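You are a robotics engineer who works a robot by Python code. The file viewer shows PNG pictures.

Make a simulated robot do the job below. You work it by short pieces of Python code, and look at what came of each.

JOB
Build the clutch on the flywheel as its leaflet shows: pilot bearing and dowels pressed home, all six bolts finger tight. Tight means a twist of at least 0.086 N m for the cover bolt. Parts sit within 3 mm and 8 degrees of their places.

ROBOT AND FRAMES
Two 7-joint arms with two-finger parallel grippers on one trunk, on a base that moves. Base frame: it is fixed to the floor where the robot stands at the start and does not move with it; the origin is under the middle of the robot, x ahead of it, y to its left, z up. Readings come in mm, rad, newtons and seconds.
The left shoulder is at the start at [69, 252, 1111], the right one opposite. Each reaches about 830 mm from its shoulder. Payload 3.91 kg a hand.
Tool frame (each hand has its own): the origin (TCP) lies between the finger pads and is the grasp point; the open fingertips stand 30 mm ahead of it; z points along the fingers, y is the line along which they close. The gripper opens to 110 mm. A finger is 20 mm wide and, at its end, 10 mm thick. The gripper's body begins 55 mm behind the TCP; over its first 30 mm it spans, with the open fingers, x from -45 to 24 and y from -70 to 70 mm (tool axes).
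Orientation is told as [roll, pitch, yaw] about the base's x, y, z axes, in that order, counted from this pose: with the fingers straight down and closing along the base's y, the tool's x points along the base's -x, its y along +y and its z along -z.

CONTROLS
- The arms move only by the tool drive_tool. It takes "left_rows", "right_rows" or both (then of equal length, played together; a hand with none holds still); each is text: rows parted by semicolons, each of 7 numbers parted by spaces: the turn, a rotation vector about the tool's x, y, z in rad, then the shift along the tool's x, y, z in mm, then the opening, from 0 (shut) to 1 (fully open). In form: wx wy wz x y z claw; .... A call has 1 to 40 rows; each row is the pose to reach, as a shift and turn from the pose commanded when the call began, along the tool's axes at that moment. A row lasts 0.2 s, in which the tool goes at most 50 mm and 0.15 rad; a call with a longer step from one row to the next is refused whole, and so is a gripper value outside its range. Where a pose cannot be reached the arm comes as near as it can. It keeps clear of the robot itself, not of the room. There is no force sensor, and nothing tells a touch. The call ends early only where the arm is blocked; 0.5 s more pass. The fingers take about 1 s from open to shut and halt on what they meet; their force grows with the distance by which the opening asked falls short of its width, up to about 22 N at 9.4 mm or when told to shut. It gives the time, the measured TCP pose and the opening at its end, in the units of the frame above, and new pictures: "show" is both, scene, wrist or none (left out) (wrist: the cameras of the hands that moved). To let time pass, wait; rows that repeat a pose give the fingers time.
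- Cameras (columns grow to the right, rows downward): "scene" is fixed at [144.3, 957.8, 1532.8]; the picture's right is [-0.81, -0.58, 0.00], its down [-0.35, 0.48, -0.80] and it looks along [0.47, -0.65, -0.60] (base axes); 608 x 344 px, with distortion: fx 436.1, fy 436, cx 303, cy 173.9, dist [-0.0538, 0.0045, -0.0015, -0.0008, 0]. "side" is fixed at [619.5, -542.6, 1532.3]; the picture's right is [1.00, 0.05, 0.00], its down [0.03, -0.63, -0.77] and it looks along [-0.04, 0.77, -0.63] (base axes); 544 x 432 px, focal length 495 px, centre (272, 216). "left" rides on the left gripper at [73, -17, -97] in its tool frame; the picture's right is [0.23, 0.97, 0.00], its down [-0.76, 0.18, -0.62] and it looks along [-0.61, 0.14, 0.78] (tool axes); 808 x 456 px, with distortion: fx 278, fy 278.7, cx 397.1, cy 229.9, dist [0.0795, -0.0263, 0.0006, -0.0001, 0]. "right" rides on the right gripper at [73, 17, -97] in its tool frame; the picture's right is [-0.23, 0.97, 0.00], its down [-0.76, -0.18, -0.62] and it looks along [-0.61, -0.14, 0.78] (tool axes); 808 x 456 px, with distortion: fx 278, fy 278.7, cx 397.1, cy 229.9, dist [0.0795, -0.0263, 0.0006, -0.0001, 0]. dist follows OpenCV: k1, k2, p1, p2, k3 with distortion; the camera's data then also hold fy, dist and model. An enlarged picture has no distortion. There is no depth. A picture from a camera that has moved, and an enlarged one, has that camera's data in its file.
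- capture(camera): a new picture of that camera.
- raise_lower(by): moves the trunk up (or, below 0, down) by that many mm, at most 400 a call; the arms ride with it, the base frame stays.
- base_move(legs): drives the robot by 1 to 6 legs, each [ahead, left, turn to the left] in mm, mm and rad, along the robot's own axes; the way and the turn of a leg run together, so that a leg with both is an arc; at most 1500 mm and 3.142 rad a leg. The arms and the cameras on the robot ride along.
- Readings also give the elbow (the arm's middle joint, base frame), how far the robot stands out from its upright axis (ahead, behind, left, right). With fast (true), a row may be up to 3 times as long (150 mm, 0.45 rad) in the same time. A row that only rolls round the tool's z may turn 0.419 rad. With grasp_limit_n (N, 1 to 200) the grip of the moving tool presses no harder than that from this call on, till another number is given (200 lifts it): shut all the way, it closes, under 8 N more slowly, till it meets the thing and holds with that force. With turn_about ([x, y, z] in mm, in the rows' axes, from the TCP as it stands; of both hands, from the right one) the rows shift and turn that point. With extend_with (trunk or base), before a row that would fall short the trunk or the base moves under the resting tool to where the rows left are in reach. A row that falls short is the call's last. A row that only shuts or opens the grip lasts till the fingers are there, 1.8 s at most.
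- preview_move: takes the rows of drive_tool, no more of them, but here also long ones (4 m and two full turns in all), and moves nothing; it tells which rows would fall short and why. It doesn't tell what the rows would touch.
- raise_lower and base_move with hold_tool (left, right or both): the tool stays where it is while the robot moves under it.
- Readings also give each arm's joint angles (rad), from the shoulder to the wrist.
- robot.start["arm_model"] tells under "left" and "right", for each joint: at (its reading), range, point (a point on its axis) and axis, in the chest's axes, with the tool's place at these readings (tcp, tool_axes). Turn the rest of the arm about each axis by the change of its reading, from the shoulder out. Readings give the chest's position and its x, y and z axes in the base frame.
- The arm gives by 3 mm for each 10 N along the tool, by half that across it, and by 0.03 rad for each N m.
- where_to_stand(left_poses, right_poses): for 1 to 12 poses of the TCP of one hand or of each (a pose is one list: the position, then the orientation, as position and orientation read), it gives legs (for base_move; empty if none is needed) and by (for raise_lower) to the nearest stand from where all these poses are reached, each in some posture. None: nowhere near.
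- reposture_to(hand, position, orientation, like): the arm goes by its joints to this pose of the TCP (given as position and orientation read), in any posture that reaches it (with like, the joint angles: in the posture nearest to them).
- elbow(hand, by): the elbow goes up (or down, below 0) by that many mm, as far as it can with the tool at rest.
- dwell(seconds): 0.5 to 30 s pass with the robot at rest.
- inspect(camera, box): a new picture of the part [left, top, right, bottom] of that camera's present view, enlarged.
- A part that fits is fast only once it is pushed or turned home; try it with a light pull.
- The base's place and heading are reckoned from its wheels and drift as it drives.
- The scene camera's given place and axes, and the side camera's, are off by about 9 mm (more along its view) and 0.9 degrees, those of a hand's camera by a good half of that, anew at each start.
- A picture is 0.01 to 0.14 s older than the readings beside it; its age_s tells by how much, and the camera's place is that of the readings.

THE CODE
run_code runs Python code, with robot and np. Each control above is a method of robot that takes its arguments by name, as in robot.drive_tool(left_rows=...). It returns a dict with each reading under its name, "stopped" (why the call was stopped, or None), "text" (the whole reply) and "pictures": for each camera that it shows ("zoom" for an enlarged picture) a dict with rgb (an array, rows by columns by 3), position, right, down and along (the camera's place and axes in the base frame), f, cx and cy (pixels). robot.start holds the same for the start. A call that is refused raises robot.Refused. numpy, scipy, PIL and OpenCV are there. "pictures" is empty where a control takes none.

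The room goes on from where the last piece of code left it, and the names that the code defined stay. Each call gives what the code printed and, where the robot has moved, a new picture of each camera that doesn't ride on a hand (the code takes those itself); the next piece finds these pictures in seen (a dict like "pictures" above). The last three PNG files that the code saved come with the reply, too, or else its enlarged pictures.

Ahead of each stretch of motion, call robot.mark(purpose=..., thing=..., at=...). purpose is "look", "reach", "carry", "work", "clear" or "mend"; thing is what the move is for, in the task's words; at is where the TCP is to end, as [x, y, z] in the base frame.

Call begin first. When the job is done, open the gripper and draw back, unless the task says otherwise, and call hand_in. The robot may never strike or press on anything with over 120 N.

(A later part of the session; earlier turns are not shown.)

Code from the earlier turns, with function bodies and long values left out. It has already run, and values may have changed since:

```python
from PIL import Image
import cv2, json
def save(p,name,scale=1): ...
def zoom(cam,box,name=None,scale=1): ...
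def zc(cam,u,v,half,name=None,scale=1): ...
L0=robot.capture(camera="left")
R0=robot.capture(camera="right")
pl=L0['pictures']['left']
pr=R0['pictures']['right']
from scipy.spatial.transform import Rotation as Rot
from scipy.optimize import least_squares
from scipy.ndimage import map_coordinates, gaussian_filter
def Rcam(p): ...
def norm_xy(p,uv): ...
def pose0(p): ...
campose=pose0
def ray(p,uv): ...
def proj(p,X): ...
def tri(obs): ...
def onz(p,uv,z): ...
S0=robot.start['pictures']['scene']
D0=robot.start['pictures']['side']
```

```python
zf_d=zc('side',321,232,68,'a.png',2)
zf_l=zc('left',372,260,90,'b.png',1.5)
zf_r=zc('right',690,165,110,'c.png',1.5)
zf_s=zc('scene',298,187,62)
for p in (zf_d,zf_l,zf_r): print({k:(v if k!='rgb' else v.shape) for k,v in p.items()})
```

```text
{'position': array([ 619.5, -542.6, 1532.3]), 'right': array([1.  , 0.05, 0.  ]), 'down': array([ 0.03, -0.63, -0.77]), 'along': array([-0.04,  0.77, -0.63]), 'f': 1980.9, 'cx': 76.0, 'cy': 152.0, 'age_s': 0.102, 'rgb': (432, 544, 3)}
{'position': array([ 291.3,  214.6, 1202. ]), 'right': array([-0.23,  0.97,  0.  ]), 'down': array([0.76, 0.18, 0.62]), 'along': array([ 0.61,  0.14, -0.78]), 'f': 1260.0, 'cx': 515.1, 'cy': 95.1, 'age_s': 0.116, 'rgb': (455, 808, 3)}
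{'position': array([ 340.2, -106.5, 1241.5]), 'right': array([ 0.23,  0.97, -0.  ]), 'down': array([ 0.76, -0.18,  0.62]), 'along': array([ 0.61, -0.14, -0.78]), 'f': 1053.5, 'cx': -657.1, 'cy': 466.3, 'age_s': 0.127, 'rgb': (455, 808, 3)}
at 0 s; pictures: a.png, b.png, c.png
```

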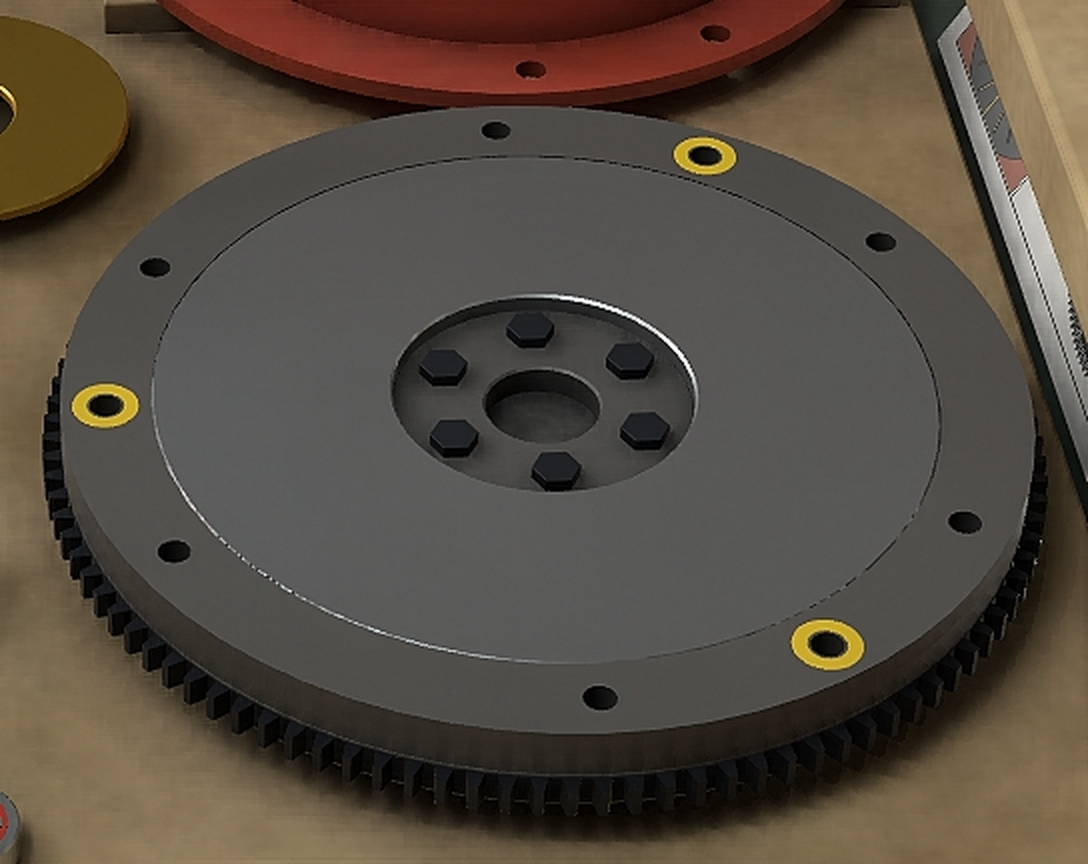

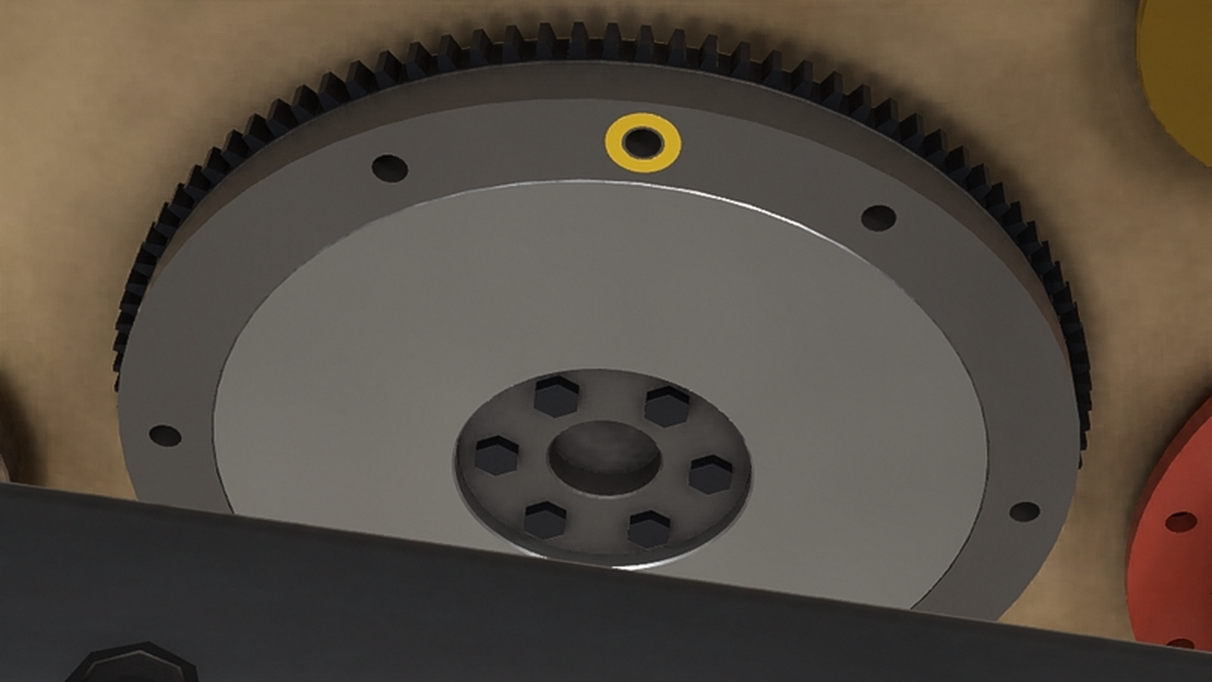

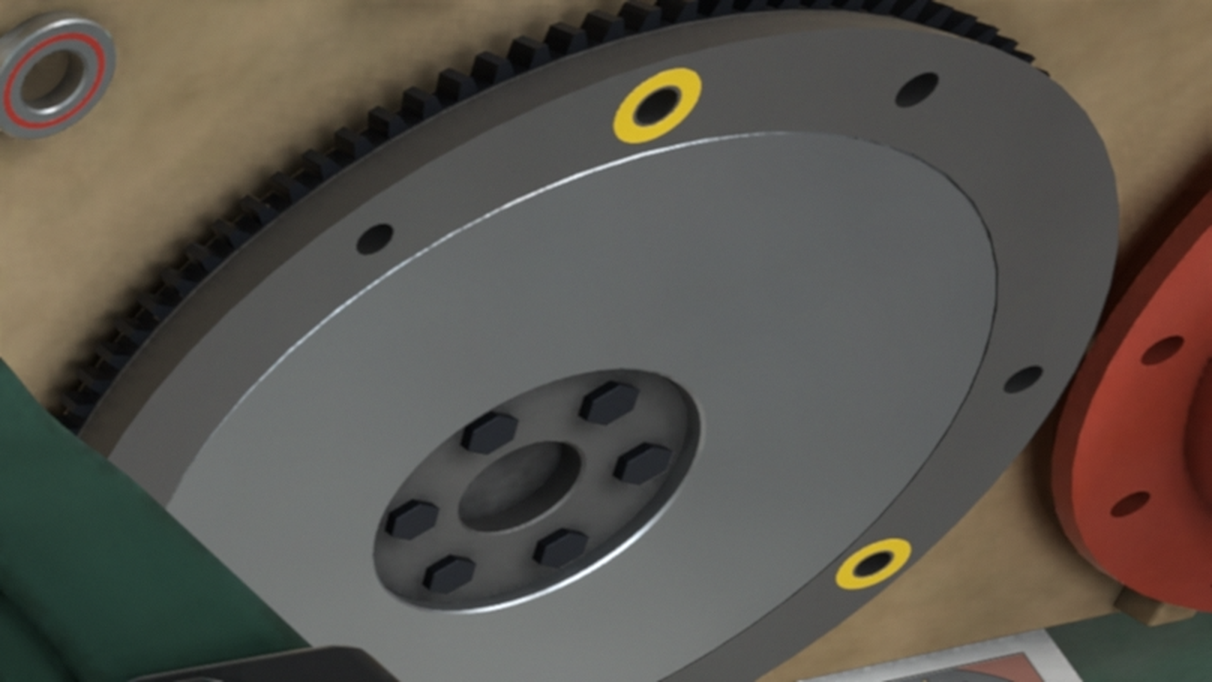

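```python
WH={'scene':(608,344),'side':(544,432),'left':(808,456),'right':(808,456)}
CORR={c:np.zeros(6) for c in WH}   # shift (camera axes, mm), turn (camera axes, rad)
def campose(p):
    c,R=pose0(p); k=CORR[p['cam']] if 'cam' in p else np.zeros(6)
    return c+R@k[:3], R@Rot.from_rotvec(k[3:]).as_matrix()
FULL={}
def cap(cam,name=None,scale=1.5):
    r=robot.capture(camera=cam); p=r['pictures'][cam]; p['cam']=cam; FULL[cam]=p
    if name: save(p,name,scale)
    return p
def zoom(cam,box,name=None,scale=1):
    r=robot.inspect(camera=cam,box=[int(round(b)) for b in box])
    p=r['pictures']['zoom']; p['cam']=cam
    if name: save(p,name,scale)
    return p
def look(cam,X,z=6,name=None,scale=1.5):
    W,H=WH[cam]; u,v=proj(FULL[cam],X)[0]; hw,hh=W/z/2,H/z/2
    u=np.clip(u,hw,W-hw); v=np.clip(v,hh,H-hh)
    return zoom(cam,[u-hw,v-hh,u+hw,v+hh],name,scale)
def chan(p,ch):
    a=p['rgb'].astype(float)
    if ch=='v': return a.mean(2)
    if ch=='y': return (a[...,0]+a[...,1])/2-a[...,2]
    if ch=='r': return a[...,0]-(a[...,1]+a[...,2])/2
    if ch=='g': return a[...,1]-(a[...,0]+a[...,2])/2
    if ch=='b': return a[...,2]-(a[...,0]+a[...,1])/2
    if ch=='rb': return a[...,0]-a[...,2]
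def samp(img,uv): return map_coordinates(img,[uv[:,1]-.5,uv[:,0]-.5],order=1,mode='constant',cval=np.nan)
def circ(p,X,r,ch='v',sign=1,win=2.0,arc=(0,360),n=72,it=3,fixr=False,sm=0.8):
    # horizontal circle at height X[2]; sign=+1: channel rises outward; 0: either
    img=gaussian_filter(chan(p,ch),sm); X=np.array(X,float)
    arcs=[arc] if np.isscalar(arc[0]) else arc
    th=np.concatenate([np.radians(np.linspace(a[0],a[1],n,endpoint=False)) for a in arcs])
    for k in range(it):
        w=win if k==0 else max(win/(2**k),min(win,0.8))
        s=np.linspace(-w,w,41); E=[];G=[]
        for t in th:
            d=np.array([np.cos(t),np.sin(t),0]); P=X+np.outer(r+s,d)
            v=samp(img,proj(p,P))
            if np.isnan(v).any(): continue
            g=np.gradient(v); g=g*sign if sign else abs(g)
            i=np.argmax(g)
            if i<1 or i>39: continue
            lo=i;hi=i
            while lo>0 and g[lo-1]>0.5*g[i]: lo-=1
            while hi<40 and g[hi+1]>0.5*g[i]: hi+=1
            ww=g[lo:hi+1]-0.5*g[i]
            if ww.sum()<=0: continue
            E.append(X+d*(r+(ww*s[lo:hi+1]).sum()/ww.sum()));G.append(g[i])
        if len(E)<8: return None
        E=np.array(E);G=np.array(G); E=E[G>0.25*np.median(G)]
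        f=lambda q: np.hypot(E[:,0]-q[0],E[:,1]-q[1])-(r if fixr else q[2])
        q=least_squares(f,[X[0],X[1],r],loss='cauchy',f_scale=0.15).x
        X[:2]=q[:2]; r=r if fixr else q[2]
    res=f(q)
    return dict(X=X,r=r,mad=np.median(abs(res)),n=len(E),uv=proj(p,X)[0],E=E,p=p)
def ortho(p,X,half,name=None,N=800,marks=(),grid=None):
    # top view on the plane z=X[2]: picture's up = +x, left = +y
    s=np.linspace(half,-half,N); xx,yy=np.meshgrid(X[0]+s,X[1]+s,indexing='ij')
    uv=proj(p,np.c_[xx.ravel(),yy.ravel(),np.full(N*N,X[2])])-.5
    im=cv2.remap(p['rgb'],uv[:,0].reshape(N,N).astype('f4'),uv[:,1].reshape(N,N).astype('f4'),cv2.INTER_CUBIC)
    k=(N-1)/2/half
    if grid:
        for g in np.arange(np.ceil((X[0]-half)/grid)*grid,X[0]+half,grid):
            y=int(round((X[0]+half-g)*k)); im[y,::4]=(0,255,255); cv2.putText(im,'%d'%g,(2,y-2),0,0.4,(0,255,255),1)
        for g in np.arange(np.ceil((X[1]-half)/grid)*grid,X[1]+half,grid):
            x=int(round((X[1]+half-g)*k)); im[::4,x]=(0,255,255); cv2.putText(im,'%d'%g,(x+2,12),0,0.4,(0,255,255),1)
    for m in marks:
        c=(int((X[1]+half-m[1])*k*16),int((X[0]+half-m[0])*k*16))
        cv2.circle(im,c,int(m[2]*k*16),(255,0,255),1,cv2.LINE_AA,4)
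    if name: Image.fromarray(im).save(name)
    return im
for c in WH: cap(c)
zf_d['cam']='side';zf_s['cam']='scene';zf_l['cam']='left';zf_r['cam']='right'
# rough positions of the 9 holes from the side camera
hs={'dC':(105,405),'b0':(155,267),'b1':(496,130),'dA':(705,156),'b2':(880,242),'b3':(964,522),'dB':(827,644),'b4':(599,697),'b5':(174,551)}
H0={k:onz(zf_d,np.array(v)/2,857) for k,v in hs.items()}
for k,v in H0.items(): print(k,v)
print(np.mean(list(H0.values()),0))
```

```text
dC [564.43 236.91 857.  ]
b0 [574.33 294.88 857.  ]
b1 [667.62 362.11 857.  ]
dA [726.22 353.12 857.  ]
b2 [772.02 316.67 857.  ]
b3 [783.29 203.82 857.  ]
dB [745.48 157.84 857.  ]
b4 [689.52 136.61 857.  ]
b5 [585.2  182.23 857.  ]
[678.68 249.35 857.  ]
at 0 s; pictures: none, as the robot has not moved
```

```python
zs=zc('scene',300,190,70)
OBS=[]  # (name, picture, uv, sigma_mm)
def add(name,p,uv,sig=0.15): OBS.append((name,p,np.array(uv,float),sig))
for k,v in hs.items(): add(k,zf_d,np.array(v)/2)
for k,v in dict(dB=(589,36),b4=(774,64),b5=(979,262),dC=(935,389),b0=(785,490),b1=(354,488),dA=(213,387),b2=(180,260),b3=(401,64)).items(): add(k,zs,np.array(v)/2)
for k,v in dict(dC=(643,142),b5=(389,168),b0=(878,218),b1=(1024,511),b4=(165,435)).items(): add(k,zf_l,np.array(v)/1.5)
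for k,v in dict(dC=(657,105),b5=(374,239),b0=(917,90),b1=(1023,380),dA=(873,563)).items(): add(k,zf_r,np.array(v)/1.5)
z1=zc('side',255,280,45); z2=zc('scene',365,135,75); z3=zc('side',265,350,70); z4=zc('side',295,175,80); z5=zc('scene',230,260,85); z6=zc('side',375,345,75)
add('rel',z1,(377/2,685/2),.4); add('rel',z2,(775/2,625/2),.4); add('rel',FULL['right'],(818/1.5,182/1.5),1.5)
add('pil',z1,(458/2,449/2),.4); add('pil',zf_r,(54/1.5,81/1.5),.4); add('pil',FULL['left'],(448/1.5,283/1.5),1.5)
add('tooltop',z6,(917/2,590/2),1.5);add('tooltop',z2,(337/2,2/2),1.5)
add('hub',z6,(478/2,248/2),.4);add('hub',z2,(310/2,292/2),.4)
for k,a,b in [('B1',(272,427),(952,434)),('B2',(472,419),(838,402)),('B4',(474,580),(879,348)),('B6',(477,758),(918,298))]:
    add(k,z3,np.array(a)/2,.4); add(k,z2,np.array(b)/2,.4)
FW=['dA','dB','dC','b0','b1','b2','b3','b4','b5']
PT={}
SIG={'scene':[6,6,12,.011,.011,.011],'side':[6,6,12,.011,.011,.011],'left':[3,3,5,.006,.006,.006],'right':[3,3,5,.006,.006,.006]}
GROUPS=[FW]
def BA(verbose=True):
    names=sorted(set(o[0] for o in OBS)); cams=list(WH)
    names=[n for n in names if sum(o[0]==n for o in OBS)>1]
    for n in names:
        if n not in PT: PT[n]=tri([(o[1],o[2]) for o in OBS if o[0]==n])[0]
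    ob=[o for o in OBS if o[0] in names]
    ci=np.array([cams.index(o[1]['cam']) for o in ob]); pi=np.array([names.index(o[0]) for o in ob])
    C=np.array([pose0(o[1])[0] for o in ob]);RR=np.array([pose0(o[1])[1] for o in ob])
    nx=np.array([norm_xy(o[1],o[2])[0] for o in ob]); sg=np.array([o[3] for o in ob])
    sc=np.array([SIG[c] for c in cams])
    def res(x,raw=False):
        K=x[:24].reshape(4,6)*sc; P=x[24:].reshape(-1,3)
        Y=np.einsum('nij,ni->nj',RR,P[pi]-C)-K[ci,:3]
        Y=np.einsum('nij,ni->nj',Rot.from_rotvec(K[:,3:]).as_matrix()[ci],Y)
        e=(Y[:,:2]-nx*Y[:,2:3])
        if raw: return e
        e=e/sg[:,None]; e=e/(1+(e**2).sum(1,keepdims=True)/9)**.25
        out=[e.ravel(),x[:24]]
        for g in GROUPS:
            z=P[[names.index(n) for n in g if n in names],2]; out.append((z-z.mean())/0.05)
        return np.concatenate(out)
    x0=np.r_[(np.array([CORR[c] for c in cams])/sc).ravel(),np.array([PT[n] for n in names]).ravel()]
    s=least_squares(res,x0,x_scale='jac'); x=s.x
    cov=np.linalg.inv(s.jac.T@s.jac); sd=np.sqrt(np.diag(cov))
    for i,c in enumerate(cams): CORR[c]=x[6*i:6*i+6]*sc[i]
    for i,n in enumerate(names): PT[n]=x[24+3*i:27+3*i]
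    if verbose:
        e=res(x,True)
        for i,c in enumerate(cams): print(c,CORR[c][:3],np.degrees(CORR[c][3:]),'rms',np.sqrt((e[ci==i]**2).mean()).round(2))
        for i,n in enumerate(names): print(n,PT[n],'sd',sd[24+3*i:27+3*i],'err',np.linalg.norm(e[pi==i],axis=1))
BA()
```

```text
scene [-1.94 -2.88 12.57] [-0.33 -0.44 -0.1 ] rms 0.09
side [-1.64  3.96  0.41] [ 0.82 -0.14  0.52] rms 0.1
left [ 2.06 -3.82 -3.36] [-0.08  0.25  0.24] rms 0.53
right [0.85 3.95 1.26] [-0.37  0.24  0.22] rms 0.91
B1 [517.94 -52.34 854.9 ] sd [2.74 2.4  3.67] err [0.14 0.14]
B2 [559.86 -48.27 854.59] sd [2.88 2.43 3.67] err [0.1 0.1]
B4 [563.48 -88.2  855.46] sd [2.92 2.54 3.68] err [0.01 0.01]
B6 [ 567.21 -128.3   855.47] sd [2.96 2.68 3.69] err [0.08 0.08]
b0 [569.27 310.26 859.46] sd [2.97 2.86 3.6 ] err [0.06 0.07 0.11 0.04]
b1 [663.77 377.56 859.47] sd [3.45 3.34 3.61] err [0.11 0.04 0.08 0.14]
b2 [768.6  329.4  859.46] sd [3.97 3.32 3.6 ] err [0.04 0.03]
b3 [779.13 213.9  859.45] sd [3.97 2.93 3.6 ] err [0.1  0.07]
b4 [684.6  146.35 859.48] sd [3.43 2.56 3.61] err [0.11 0.14 0.  ]
b5 [579.91 194.42 859.46] sd [2.94 2.46 3.6 ] err [0.08 0.18 0.04 0.1 ]
dA [722.69 367.52 859.46] sd [3.75 3.39 3.6 ] err [0.05 0.01 0.07]
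dB [740.8  167.34 859.46] sd [3.74 2.73 3.61] err [0.06 0.06]
dC [559.05 250.93 859.46] sd [2.89 2.6  3.6 ] err [0.09 0.14 0.04 0.16]
hub [743.62  11.68 864.59] sd [3.77 2.64 3.62] err [0.06 0.06]
pil [531.16 122.74 832.92] sd [2.78 2.34 3.8 ] err [0.38 0.51 1.83]
rel [523.86  65.46 840.04] sd [2.73 2.25 3.73] err [0.09 0.15 3.36]
tooltop [ 813.88 -111.27  911.17] sd [4.37 3.27 3.7 ] err [0.31 0.32]
at 0 s; pictures: 030_zoom.png, 031_zoom.png, 032_zoom.png
```

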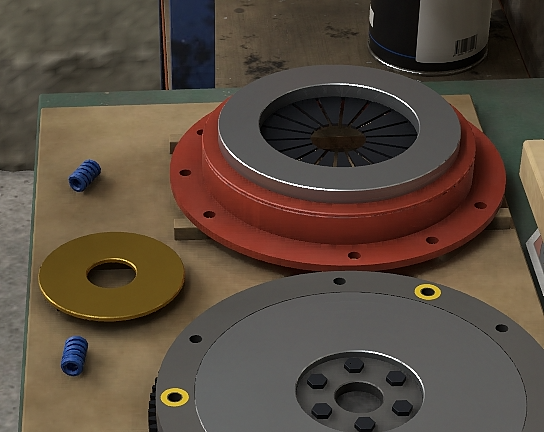

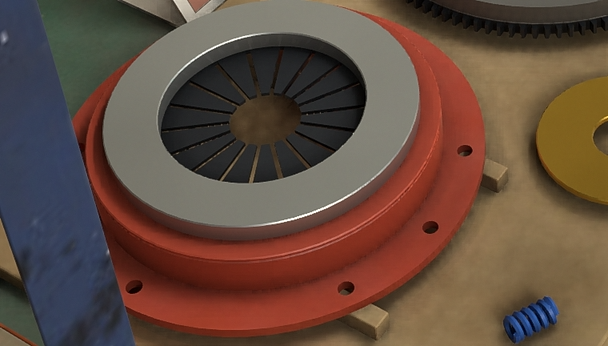

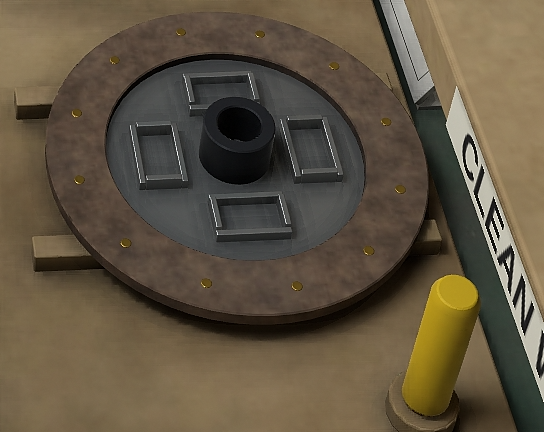

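```python
RD=np.diag([-1.,1,-1])
def Rtool(o): return Rot.from_euler('xyz',o).as_matrix()@RD
ST=dict(robot.start)
def tcp(h,st=None):
    st=st or ST; return np.array(st[h+'_position'],float),Rtool(st[h+'_orientation'])
P,R=tcp('left'); print(L0['left_position'] if 'left_position' in L0 else L0.keys())
fa=look('scene',P,4,'a.png',2); fb=look('side',P,5,'b.png',2)
P,R=tcp('right'); fc=look('side',P,3,'c.png',2)
```

```text
dict_keys(['stopped', 'text', 'taken', 'pictures'])
at 0 s; pictures: a.png, b.png, c.png
```

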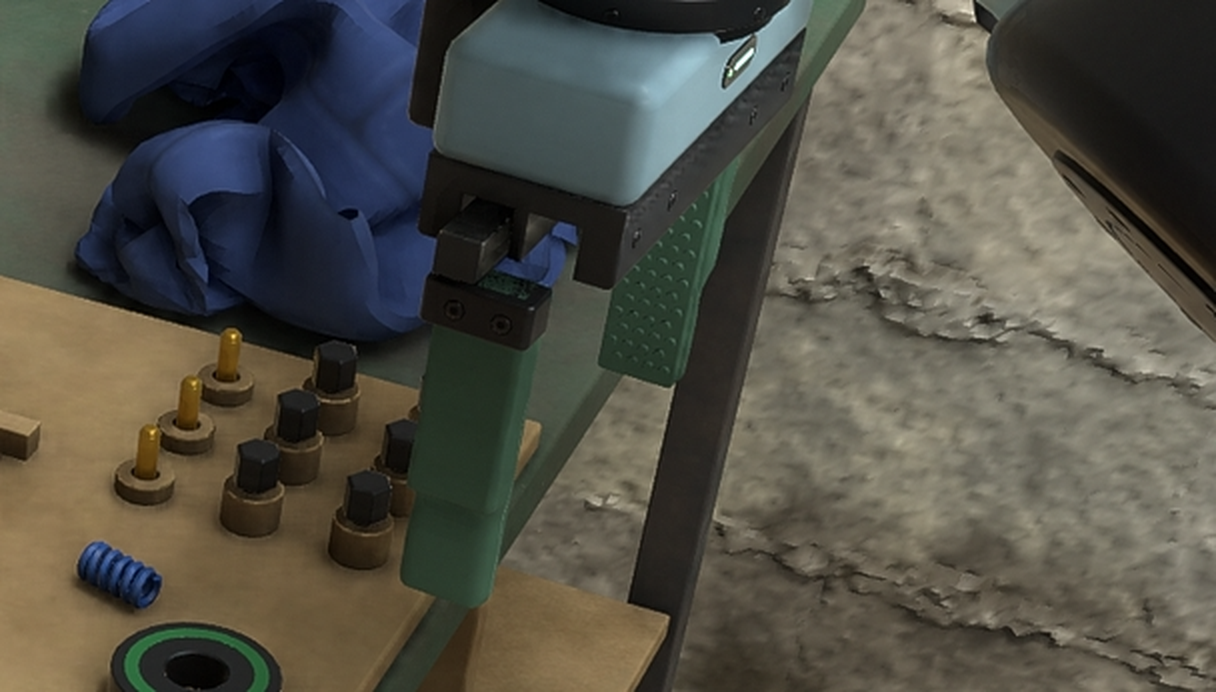

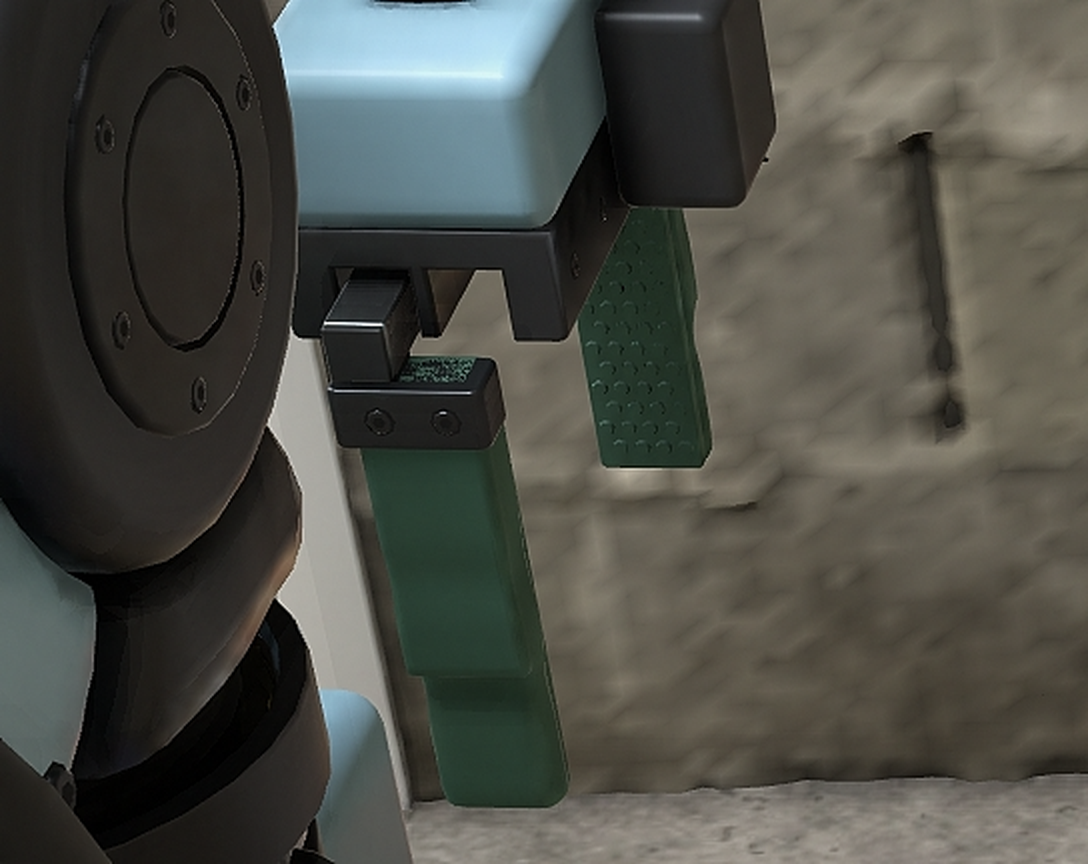

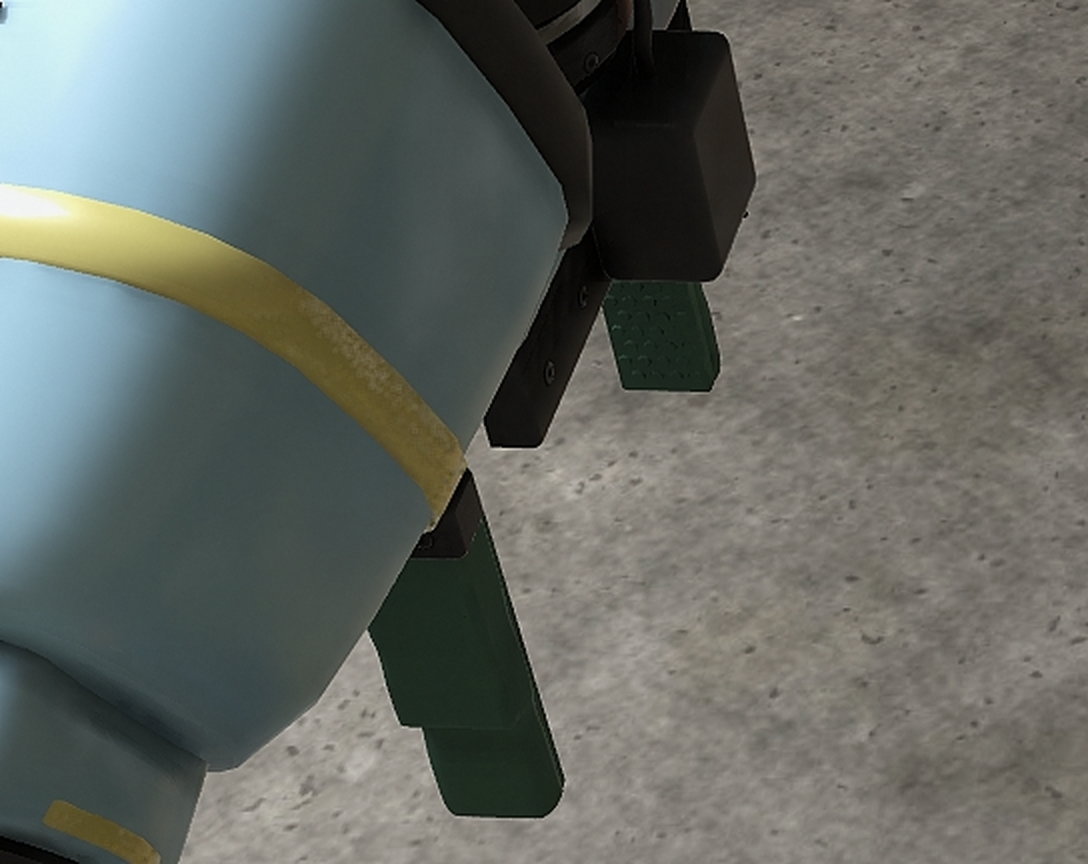

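```python
la=zc('left',260,205,100,'a.png',1.5); lb=zc('left',520,255,100,'b.png',1.5); ra=zc('right',540,185,100,'c.png',1.5); rb=zc('right',270,235,100)
```

```text
at 0 s; pictures: a.png, b.png, c.png
```

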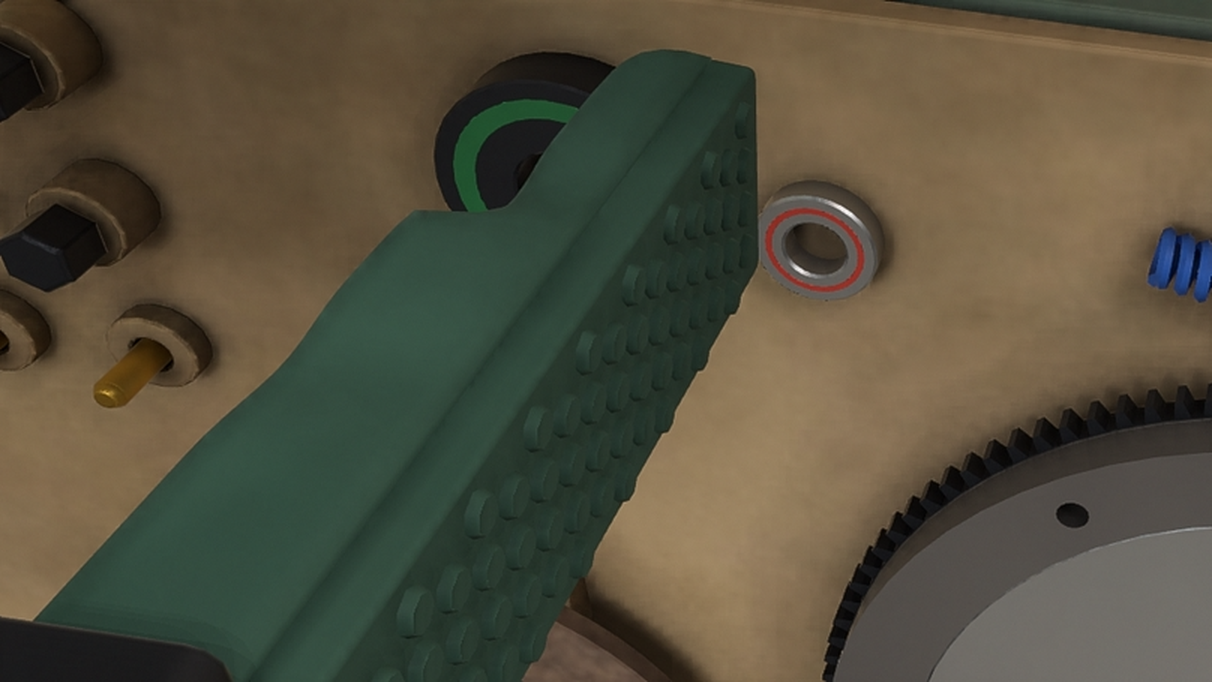

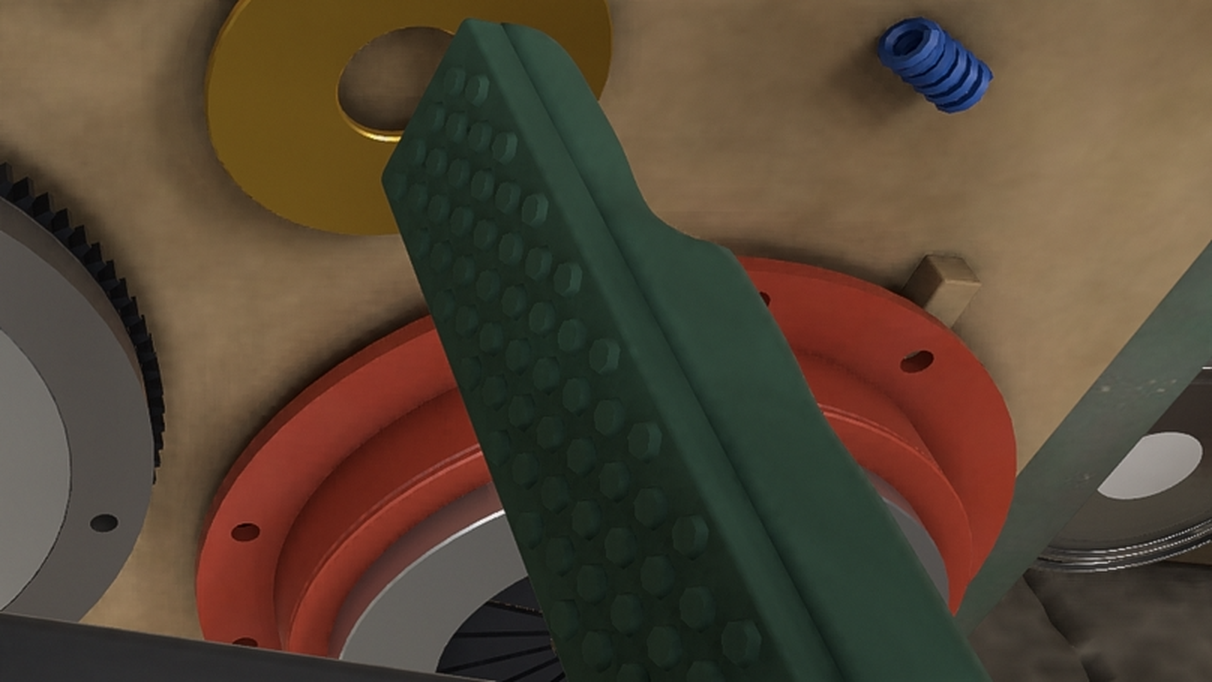

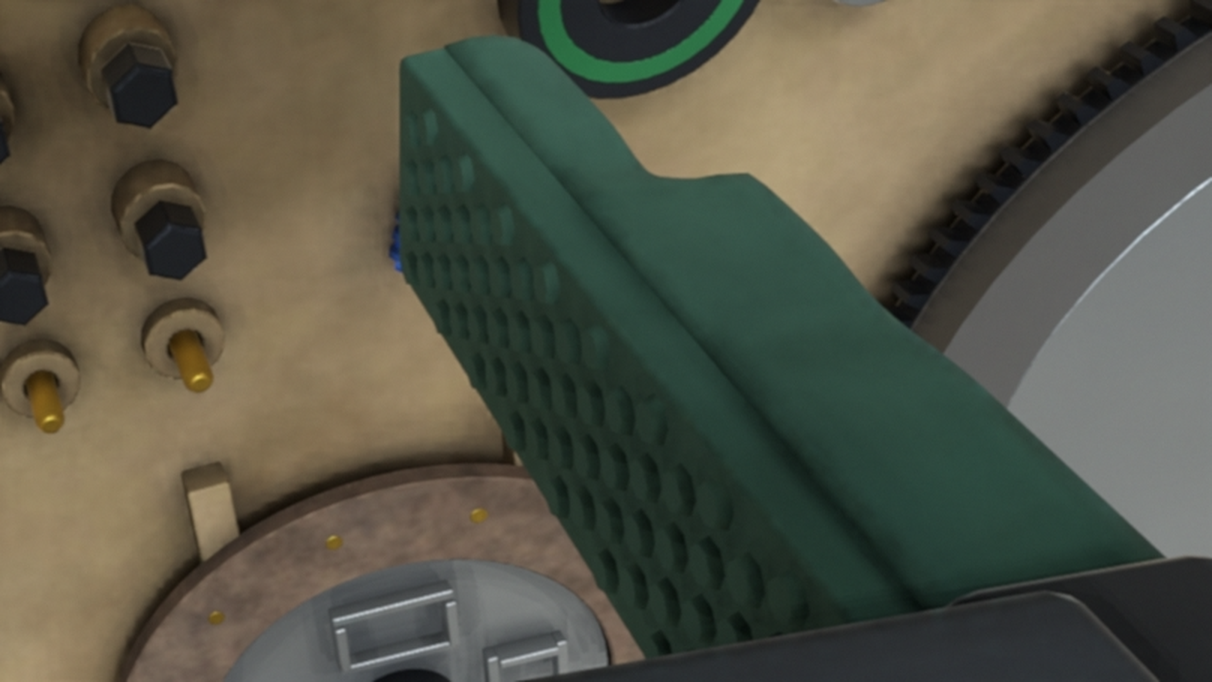

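```python
for p,c in [(la,'left'),(lb,'left'),(ra,'right'),(rb,'right')]: p['cam']=c
FT=[('left','Lm1',[(fa,(672/2,387/2)),(la,(755/1.5,69/1.5))]),('left','Lm2',[(fa,(600/2,366/2)),(la,(757/1.5,270/1.5))]),
('left','Lp1',[(fb,(603/2,467/2)),(lb,(466/1.5,19/1.5))]),('left','Lp2',[(fb,(703/2,467/2)),(lb,(382/1.5,178/1.5))]),
('right','Rp1',[(fc,(623/2,390/2)),(ra,(401/1.5,60/1.5))]),('right','Rp2',[(fc,(711/2,392/2)),(ra,(403/1.5,275/1.5))])]
for h,n,o in FT:
    X,e=tri(o);P,R=tcp(h);print(n,(X-P)@R,e)
save(rb,'a.png',1.5)
rc=zc('right',435,170,70,'b.png',1.5); lc=zc('left',130,175,80,'c.png',1.5)
```

```text
Lm1 [  4.7  -56.17  36.82] [0.71 0.71]
Lm2 [-14.94 -56.16  37.06] [0.16 0.16]
Lp1 [ 6.53 57.12 37.12] [1.13 1.13]
Lp2 [-12.81  57.07  36.84] [1. 1.]
Rp1 [ 6.98 56.88 37.42] [0.77 0.77]
Rp2 [-12.56  56.78  36.99] [0.96 0.96]
at 0 s; pictures: a.png, b.png, c.png
```

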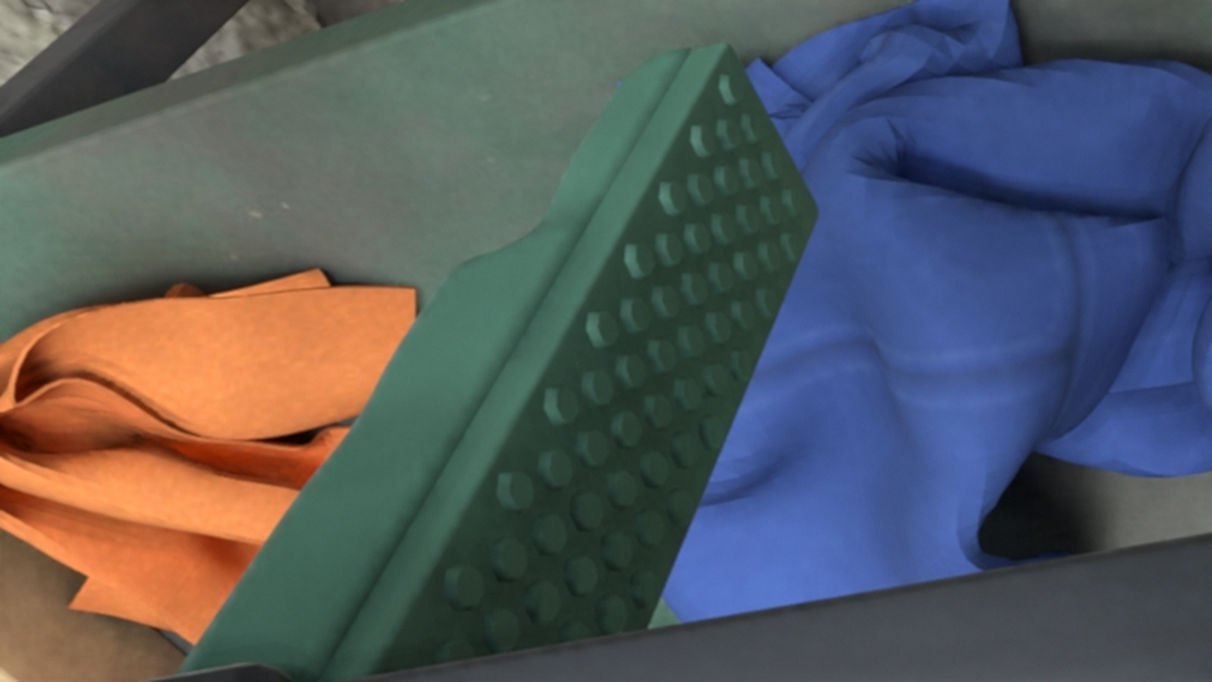

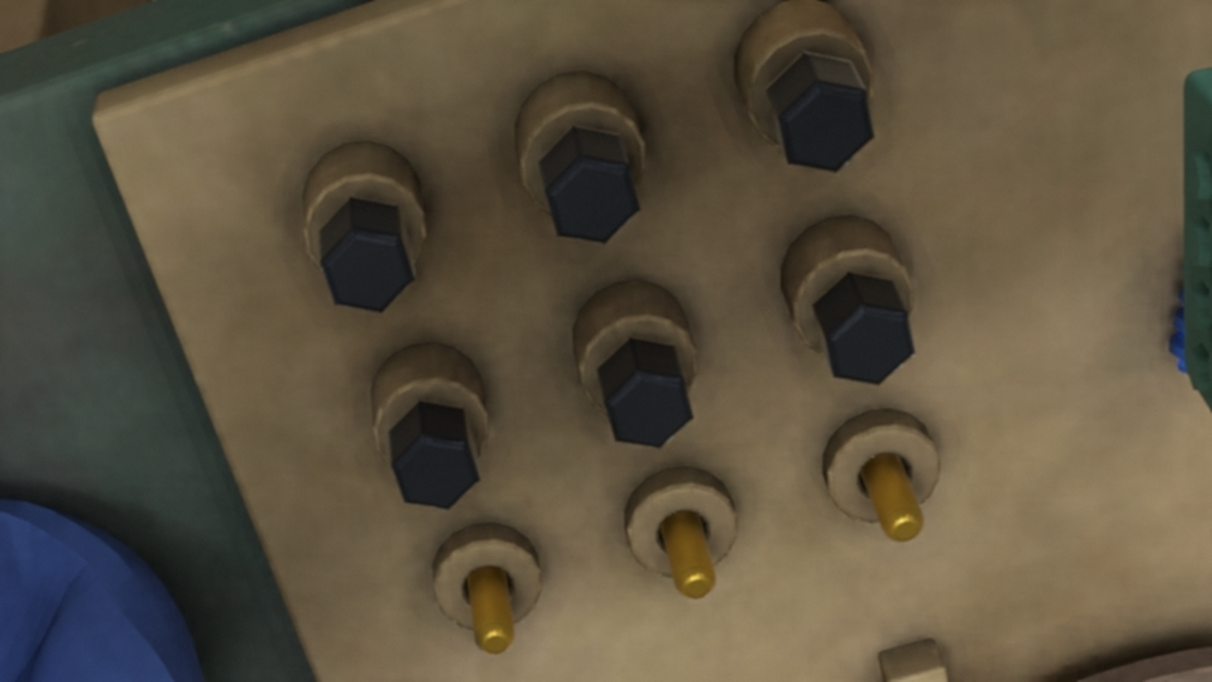

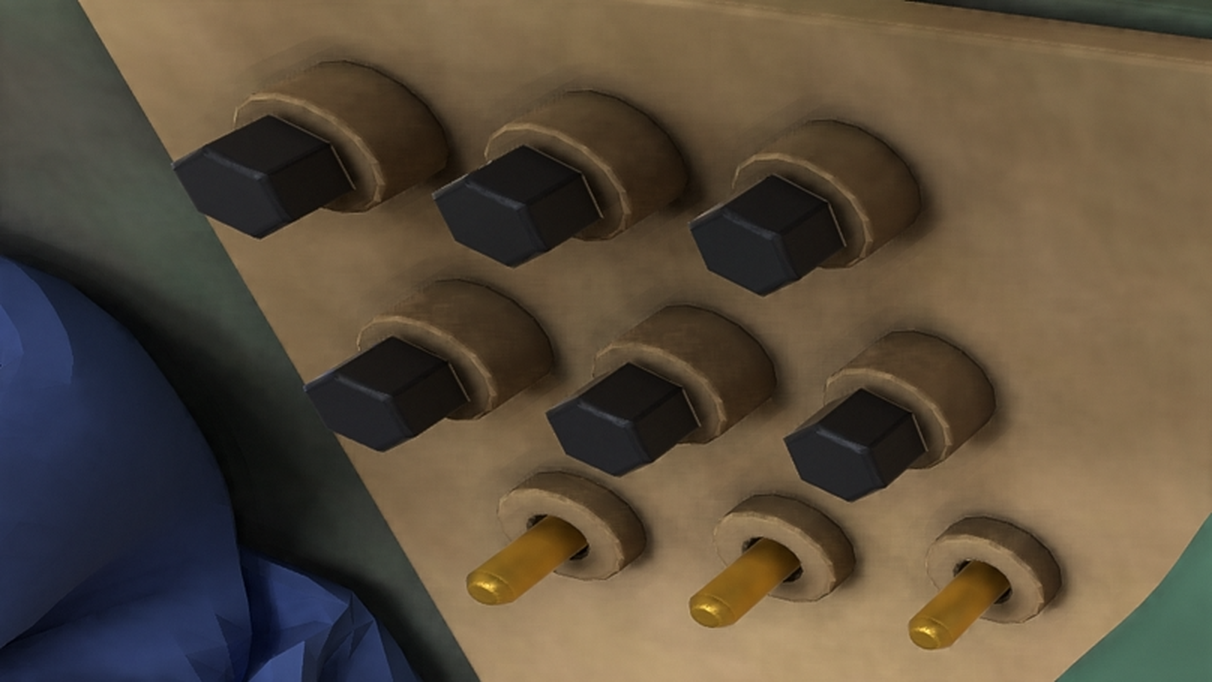

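```python
rc['cam']='right';lc['cam']='left'
PRIOR={}
for h,n,o in FT:
    for p,uv in o: add(n,p,uv,.3)
    P,R=tcp(h); PRIOR[n]=(P+R@np.array([9.5 if n[2]=='1' else -9.5, -55.3 if n[1]=='m' else 55.3,30]),0.6)
P,R=tcp('right')
add('Rm1',rb,(728/1.5,43/1.5),.3);add('Rm2',rb,(818/1.5,212/1.5),.3)
PRIOR['Rm1']=(P+R@np.array([9.5,-55.3,30]),.6);PRIOR['Rm2']=(P+R@np.array([-9.5,-55.3,30]),.6)
OBS[:]=[o for o in OBS if not (o[0] in('pil','rel') and o[3]==1.5)]
add('pil',la,(815/1.5,250/1.5),.3)
for k,a,b,c in [('B1',(826,126),(742,255),None),('B3',(593,200),(486,226),(267,591)),('B5',(368,271),(228,198),(262,769)),('B2',(869,344),(831,462),None),('B4',(648,409),(594,436),None),('B6',(436,473),(357,412),None),
               ('D1',(904,526),(929,634),(668,417)),('D2',(698,583),(709,611),(680,580)),('D3',(495,639),(486,590),(691,756))]:
    add(k,rc,np.array(a)/1.5,.3);add(k,lc,np.array(b)/1.5,.3)
    if c: add(k,z3,np.array(c)/2,.3)
add('cv1',lb,(245/1.5,532/1.5));add('cv1',z4,(709/2,514/2));add('cv1',zf_l,(1180/1.5,521/1.5));add('cv1',zf_r,(1162/1.5,349/1.5))
add('cv2',zf_r,(1130/1.5,503/1.5));add('cv2',z4,(866/2,484/2))
add('cv3',lb,(917/1.5,361/1.5));add('cv3',z4,(399/2,267/2),1);add('cv3',z5,(691/2,577/2))
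add('cv4',z4,(369/2,347/2));add('cv4',z5,(858/2,458/2))
add('cv5',z4,(417/2,432/2));add('cv5',z5,(926/2,305/2))
GROUPS=[FW,['B1','B2','B3','B4','B5','B6'],['cv1','cv2','cv3','cv4','cv5']]
def BA(verbose=True,show=None):
    names=sorted(set(o[0] for o in OBS)); cams=list(WH)
    names=[n for n in names if sum(o[0]==n for o in OBS)>1 or n in PRIOR]
    for n in names:
        if n not in PT: PT[n]=PRIOR[n][0].copy() if n in PRIOR else tri([(o[1],o[2]) for o in OBS if o[0]==n])[0]
    ob=[o for o in OBS if o[0] in names]
    ci=np.array([cams.index(o[1]['cam']) for o in ob]); pi=np.array([names.index(o[0]) for o in ob])
    C=np.array([pose0(o[1])[0] for o in ob]);RR=np.array([pose0(o[1])[1] for o in ob])
    nx=np.array([norm_xy(o[1],o[2])[0] for o in ob]); sg=np.array([o[3] for o in ob])
    sc=np.array([SIG[c] for c in cams])
    def res(x,raw=False):
        K=x[:24].reshape(4,6)*sc; P=x[24:].reshape(-1,3)
        Y=np.einsum('nij,ni->nj',RR,P[pi]-C)-K[ci,:3]
        Y=np.einsum('nij,ni->nj',Rot.from_rotvec(K[:,3:]).as_matrix()[ci],Y)
        e=(Y[:,:2]-nx*Y[:,2:3])
        if raw: return e
        e=e/sg[:,None]; e=e/(1+(e**2).sum(1,keepdims=True)/9)**.25
        out=[e.ravel(),x[:24]]
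        for g in GROUPS:
            z=P[[names.index(n) for n in g if n in names],2]; out.append((z-z.mean())/0.05)
        for n,(X,s) in PRIOR.items():
            if n in names: out.append((P[names.index(n)]-X)/s)
        return np.concatenate(out)
    x0=np.r_[(np.array([CORR[c] for c in cams])/sc).ravel(),np.array([PT[n] for n in names]).ravel()]
    s=least_squares(res,x0,x_scale='jac'); x=s.x
    cov=np.linalg.inv(s.jac.T@s.jac); sd=np.sqrt(np.diag(cov))
    for i,c in enumerate(cams): CORR[c]=x[6*i:6*i+6]*sc[i]
    for i,n in enumerate(names): PT[n]=x[24+3*i:27+3*i]
    if verbose:
        e=res(x,True)
        for i,c in enumerate(cams): print(c,CORR[c][:3],np.degrees(CORR[c][3:]),'rms',np.sqrt((e[ci==i]**2).mean()).round(2))
        for i,n in enumerate(names):
            if show is None or n in show: print(n,PT[n],'sd',sd[24+3*i:27+3*i],'err',np.linalg.norm(e[pi==i],axis=1),PT[n]-PRIOR[n][0] if n in PRIOR else '')
BA()
```

```text
scene [ 8.52 -2.97 13.44] [-0.   -0.71  0.01] rms 0.27
side [-1.42 -0.7  -2.9 ] [ 0.83 -0.37  0.7 ] rms 0.39
left [ 2.96 -4.21 -7.57] [-0.35 -0.12  0.22] rms 0.22
right [-0.46  5.81 -5.13] [-0.29  0.17  0.31] rms 0.19
B1 [514.91 -53.51 863.5 ] sd [0.58 0.42 0.67] err [0.58 0.4  0.26 0.54] 
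B2 [556.4  -49.91 863.5 ] sd [0.64 0.44 0.67] err [0.32 0.73 0.09 0.14] 
B3 [518.59 -93.46 863.51] sd [0.61 0.46 0.67] err [0.29 0.63 0.44] 
B4 [560.06 -89.68 863.52] sd [0.67 0.47 0.67] err [0.22 0.44 0.14 0.3 ] 
B5 [ 522.44 -133.24  863.51] sd [0.65 0.5  0.67] err [0.33 0.77 0.5 ] 
B6 [ 564.01 -129.25  863.51] sd [0.72 0.51 0.67] err [0.29 0.44 0.16 0.06] 
D1 [597.83 -45.4  859.44] sd [0.71 0.47 0.72] err [0.52 0.29 0.35] 
D2 [601.52 -85.12 859.45] sd [0.74 0.49 0.73] err [0.07 0.4  0.34] 
D3 [ 605.2  -124.98  859.59] sd [0.78 0.53 0.75] err [0.21 0.12 0.27] 
Lm1 [ 354.81  176.56 1074.65] sd [0.36 0.39 0.44] err [0.5  0.38] [ 0.06 -0.35  0.32]
Lm2 [ 374.07  176.59 1074.57] sd [0.36 0.38 0.42] err [0.1 0.1] [ 0.33 -0.36  0.21]
Lp1 [ 354.37  287.48 1074.32] sd [0.38 0.42 0.39] err [0.13 0.08] [-0.15 -0.03 -0.13]
Lp2 [ 373.58  287.68 1074.32] sd [0.38 0.42 0.38] err [0.12 0.11] [ 0.06  0.13 -0.14]
Rm1 [ 404.41 -179.96 1113.5 ] sd [0.43 0.46 0.54] err [0.13] [-0.27 -0.45  0.11]
Rm2 [ 423.59 -179.93 1113.59] sd [0.44 0.46 0.53] err [0.12] [-0.1  -0.44  0.18]
Rp1 [ 404.45  -68.09 1112.92] sd [0.34 0.4  0.43] err [0.25 0.39] [-0.13  0.81 -0.47]
Rp2 [ 423.92  -68.14 1113.13] sd [0.35 0.4  0.42] err [0.35 0.55] [ 0.34  0.75 -0.28]
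b0 [565.44 307.04 867.5 ] sd [0.56 0.62 0.61] err [0.3  0.71 0.14 0.11] 
b1 [659.46 373.59 867.5 ] sd [0.73 0.82 0.62] err [0.43 0.55 0.34 0.31] 
b2 [763.9  325.71 867.49] sd [0.91 0.9  0.61] err [0.08 0.05] 
b3 [774.63 210.67 867.5 ] sd [0.92 0.78 0.61] err [0.22 0.27] 
b4 [680.48 143.95 867.51] sd [0.74 0.56 0.61] err [0.05 0.42 0.15] 
b5 [576.03 192.05 867.48] sd [0.55 0.48 0.61] err [0.23 0.38 0.2  0.28] 
cv1 [671.03 425.72 851.88] sd [0.81 0.92 0.69] err [0.05 0.62 0.2  0.3 ] 
cv2 [727.11 446.73 851.87] sd [0.91 1.05 0.69] err [0.2  1.06] 
cv3 [555.86 588.2  851.91] sd [0.78 1.16 0.69] err [0.2  2.14 0.21] 
cv4 [545.52 530.59 851.89] sd [0.72 0.99 0.7 ] err [0.26 0.34] 
cv5 [566.58 474.82 851.87] sd [0.69 0.92 0.69] err [0.93 0.22] 
dA [718.13 363.62 867.48] sd [0.83 0.88 0.62] err [0.16 0.28 0.12] 
dB [736.52 164.42 867.52] sd [0.85 0.68 0.61] err [0.1  0.17] 
dC [555.2  248.2  867.48] sd [0.52 0.53 0.61] err [0.27 0.26 0.12 0.18] 
hub [739.58   9.37 873.03] sd [0.96 0.7  0.75] err [0.2 0.2] 
pil [527.56 120.61 841.49] sd [0.55 0.44 0.74] err [0.46 0.2  0.17] 
rel [520.5   63.67 848.26] sd [0.57 0.55 0.75] err [0.12 0.12] 
tooltop [ 809.75 -113.27  919.77] sd [1.62 1.53 1.54] err [0.08 0.08]
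at 0 s; pictures: none, as the robot has not moved
```

```python
def circ2(ps,X,r,ch='v',sign=1,win=2.0,arcs=None,quiet=False,nm='',it=2):
    X=np.array(X,float)
    for k in range(it):
        cs=[circ(p,X,r,ch,sign,win if k==0 else min(win,1.5),arc=(arcs[i] if arcs else (0,360))) for i,p in enumerate(ps)]
        if any(c is None for c in cs): print(nm,'fail');return None
        X,e=tri([(p,c['uv']) for p,c in zip(ps,cs)]); r=np.mean([c['r'] for c in cs])
    if not quiet: print(nm,X,'r',np.array([c['r'] for c in cs]),'e',e,'mad',np.array([c['mad'] for c in cs]))
    return X,r,cs
FC=np.mean([PT[k] for k in FW],0); print('FC',FC,[ (k,round(np.linalg.norm(PT[k]-FC),2),round(np.degrees(np.arctan2(*(PT[k]-FC)[1::-1])),2)) for k in FW])
cs_=look('scene',[660,540,870],3.5); cd_=look('side',[660,540,870],4.5)
ortho(cs_,[660,540,889],140,'a.png',grid=20);ortho(cd_,[660,540,889],140,'b.png',grid=20)
print(tri([(z5,(525/2,221/2)),(z4,(680/2,252/2))]))
print('shelf corner',tri([(S0|{'cam':'scene'},(231,11)),(D0|{'cam':'side'},(370,153))]))
zc('scene',310,45,100,'c.png',2)
```

```text
FC [669.98 258.81 867.5 ] [('dA', np.float64(115.35), np.float64(65.33)), ('dB', np.float64(115.48), np.float64(-54.82)), ('dC', np.float64(115.26), np.float64(-174.72)), ('b0', np.float64(115.13), np.float64(155.23)), ('b1', np.float64(115.26), np.float64(95.24)), ('b2', np.float64(115.32), np.float64(35.46)), ('b3', np.float64(115.19), np.float64(-24.7)), ('b4', np.float64(115.34), np.float64(-84.77)), ('b5', np.float64(115.25), np.float64(-144.6))]
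(array([660.32, 541.91, 887.68]), array([1.56, 1.56]))
shelf corner (array([ 799.1 ,  205.34, 1172.96]), array([99.85, 99.85]))
Traceback (most recent call last):
  File "code15", line 15, in <module>
    zc('scene',310,45,100,'c.png',2)
    ~~^^^^^^^^^^^^^^^^^^^^^^^^^^^^^^
  File "code2", line 9, in zc
    return zoom(cam,[u-half,v-half/asp,u+half,v+half/asp],name,scale)
  File "code9", line 13, in zoom
    r=robot.inspect(camera=cam,box=[int(round(b)) for b in box])
Refused: -12 is not a number from 0 to 344
at 0 s; pictures: a.png, b.png
```

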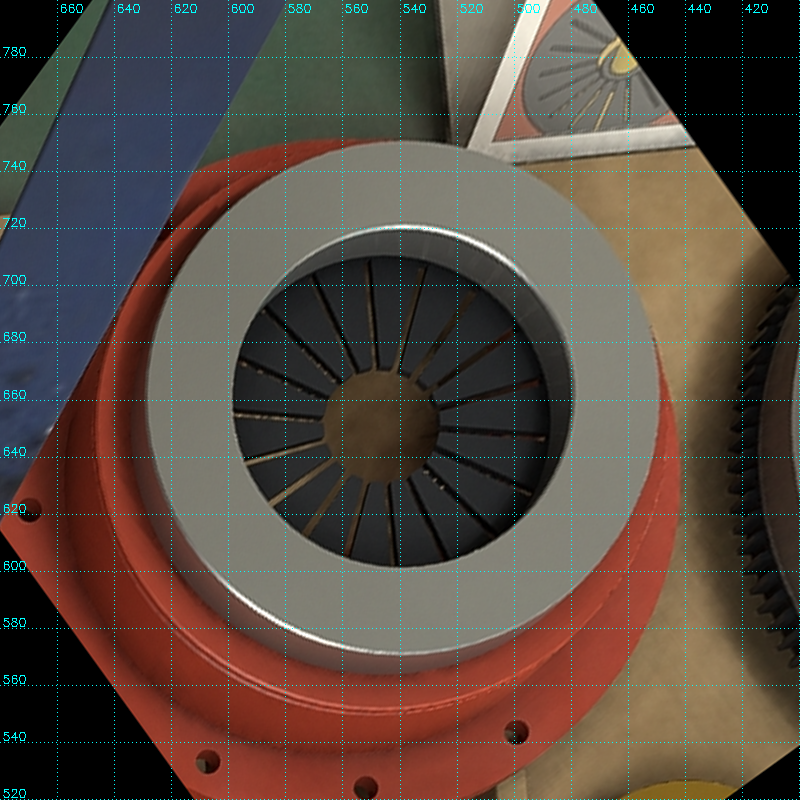

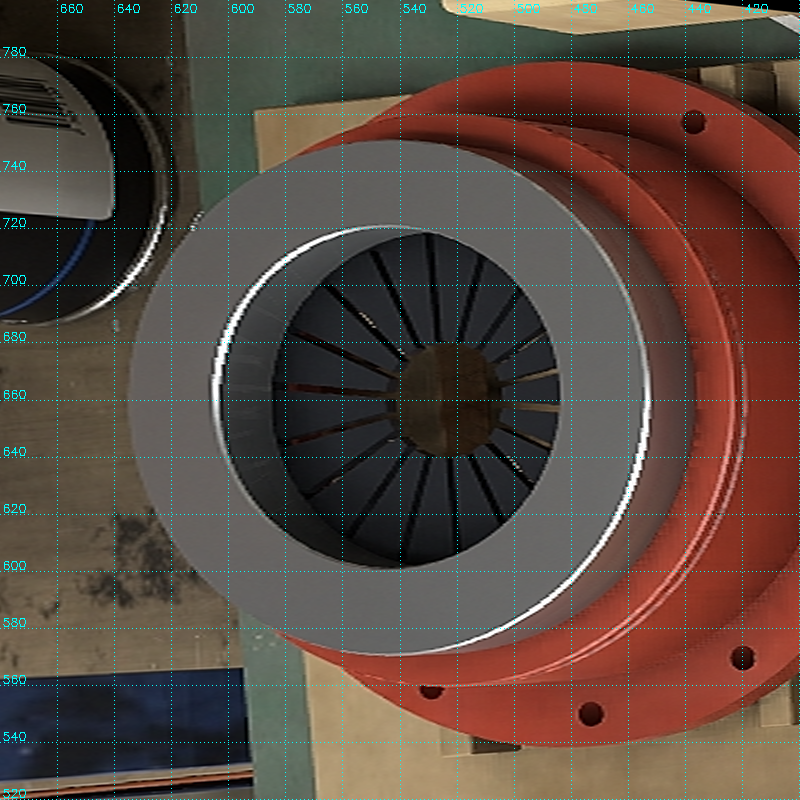

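```python
sh_s=zoom('scene',[210,0,410,113],'a.png',2); sh_d=zoom('side',[300,60,544,254],'b.png',2); sh_d2=zoom('side',[300,238,544,432],'c.png',2)
```

```text
at 0 s; pictures: a.png, b.png, c.png
```

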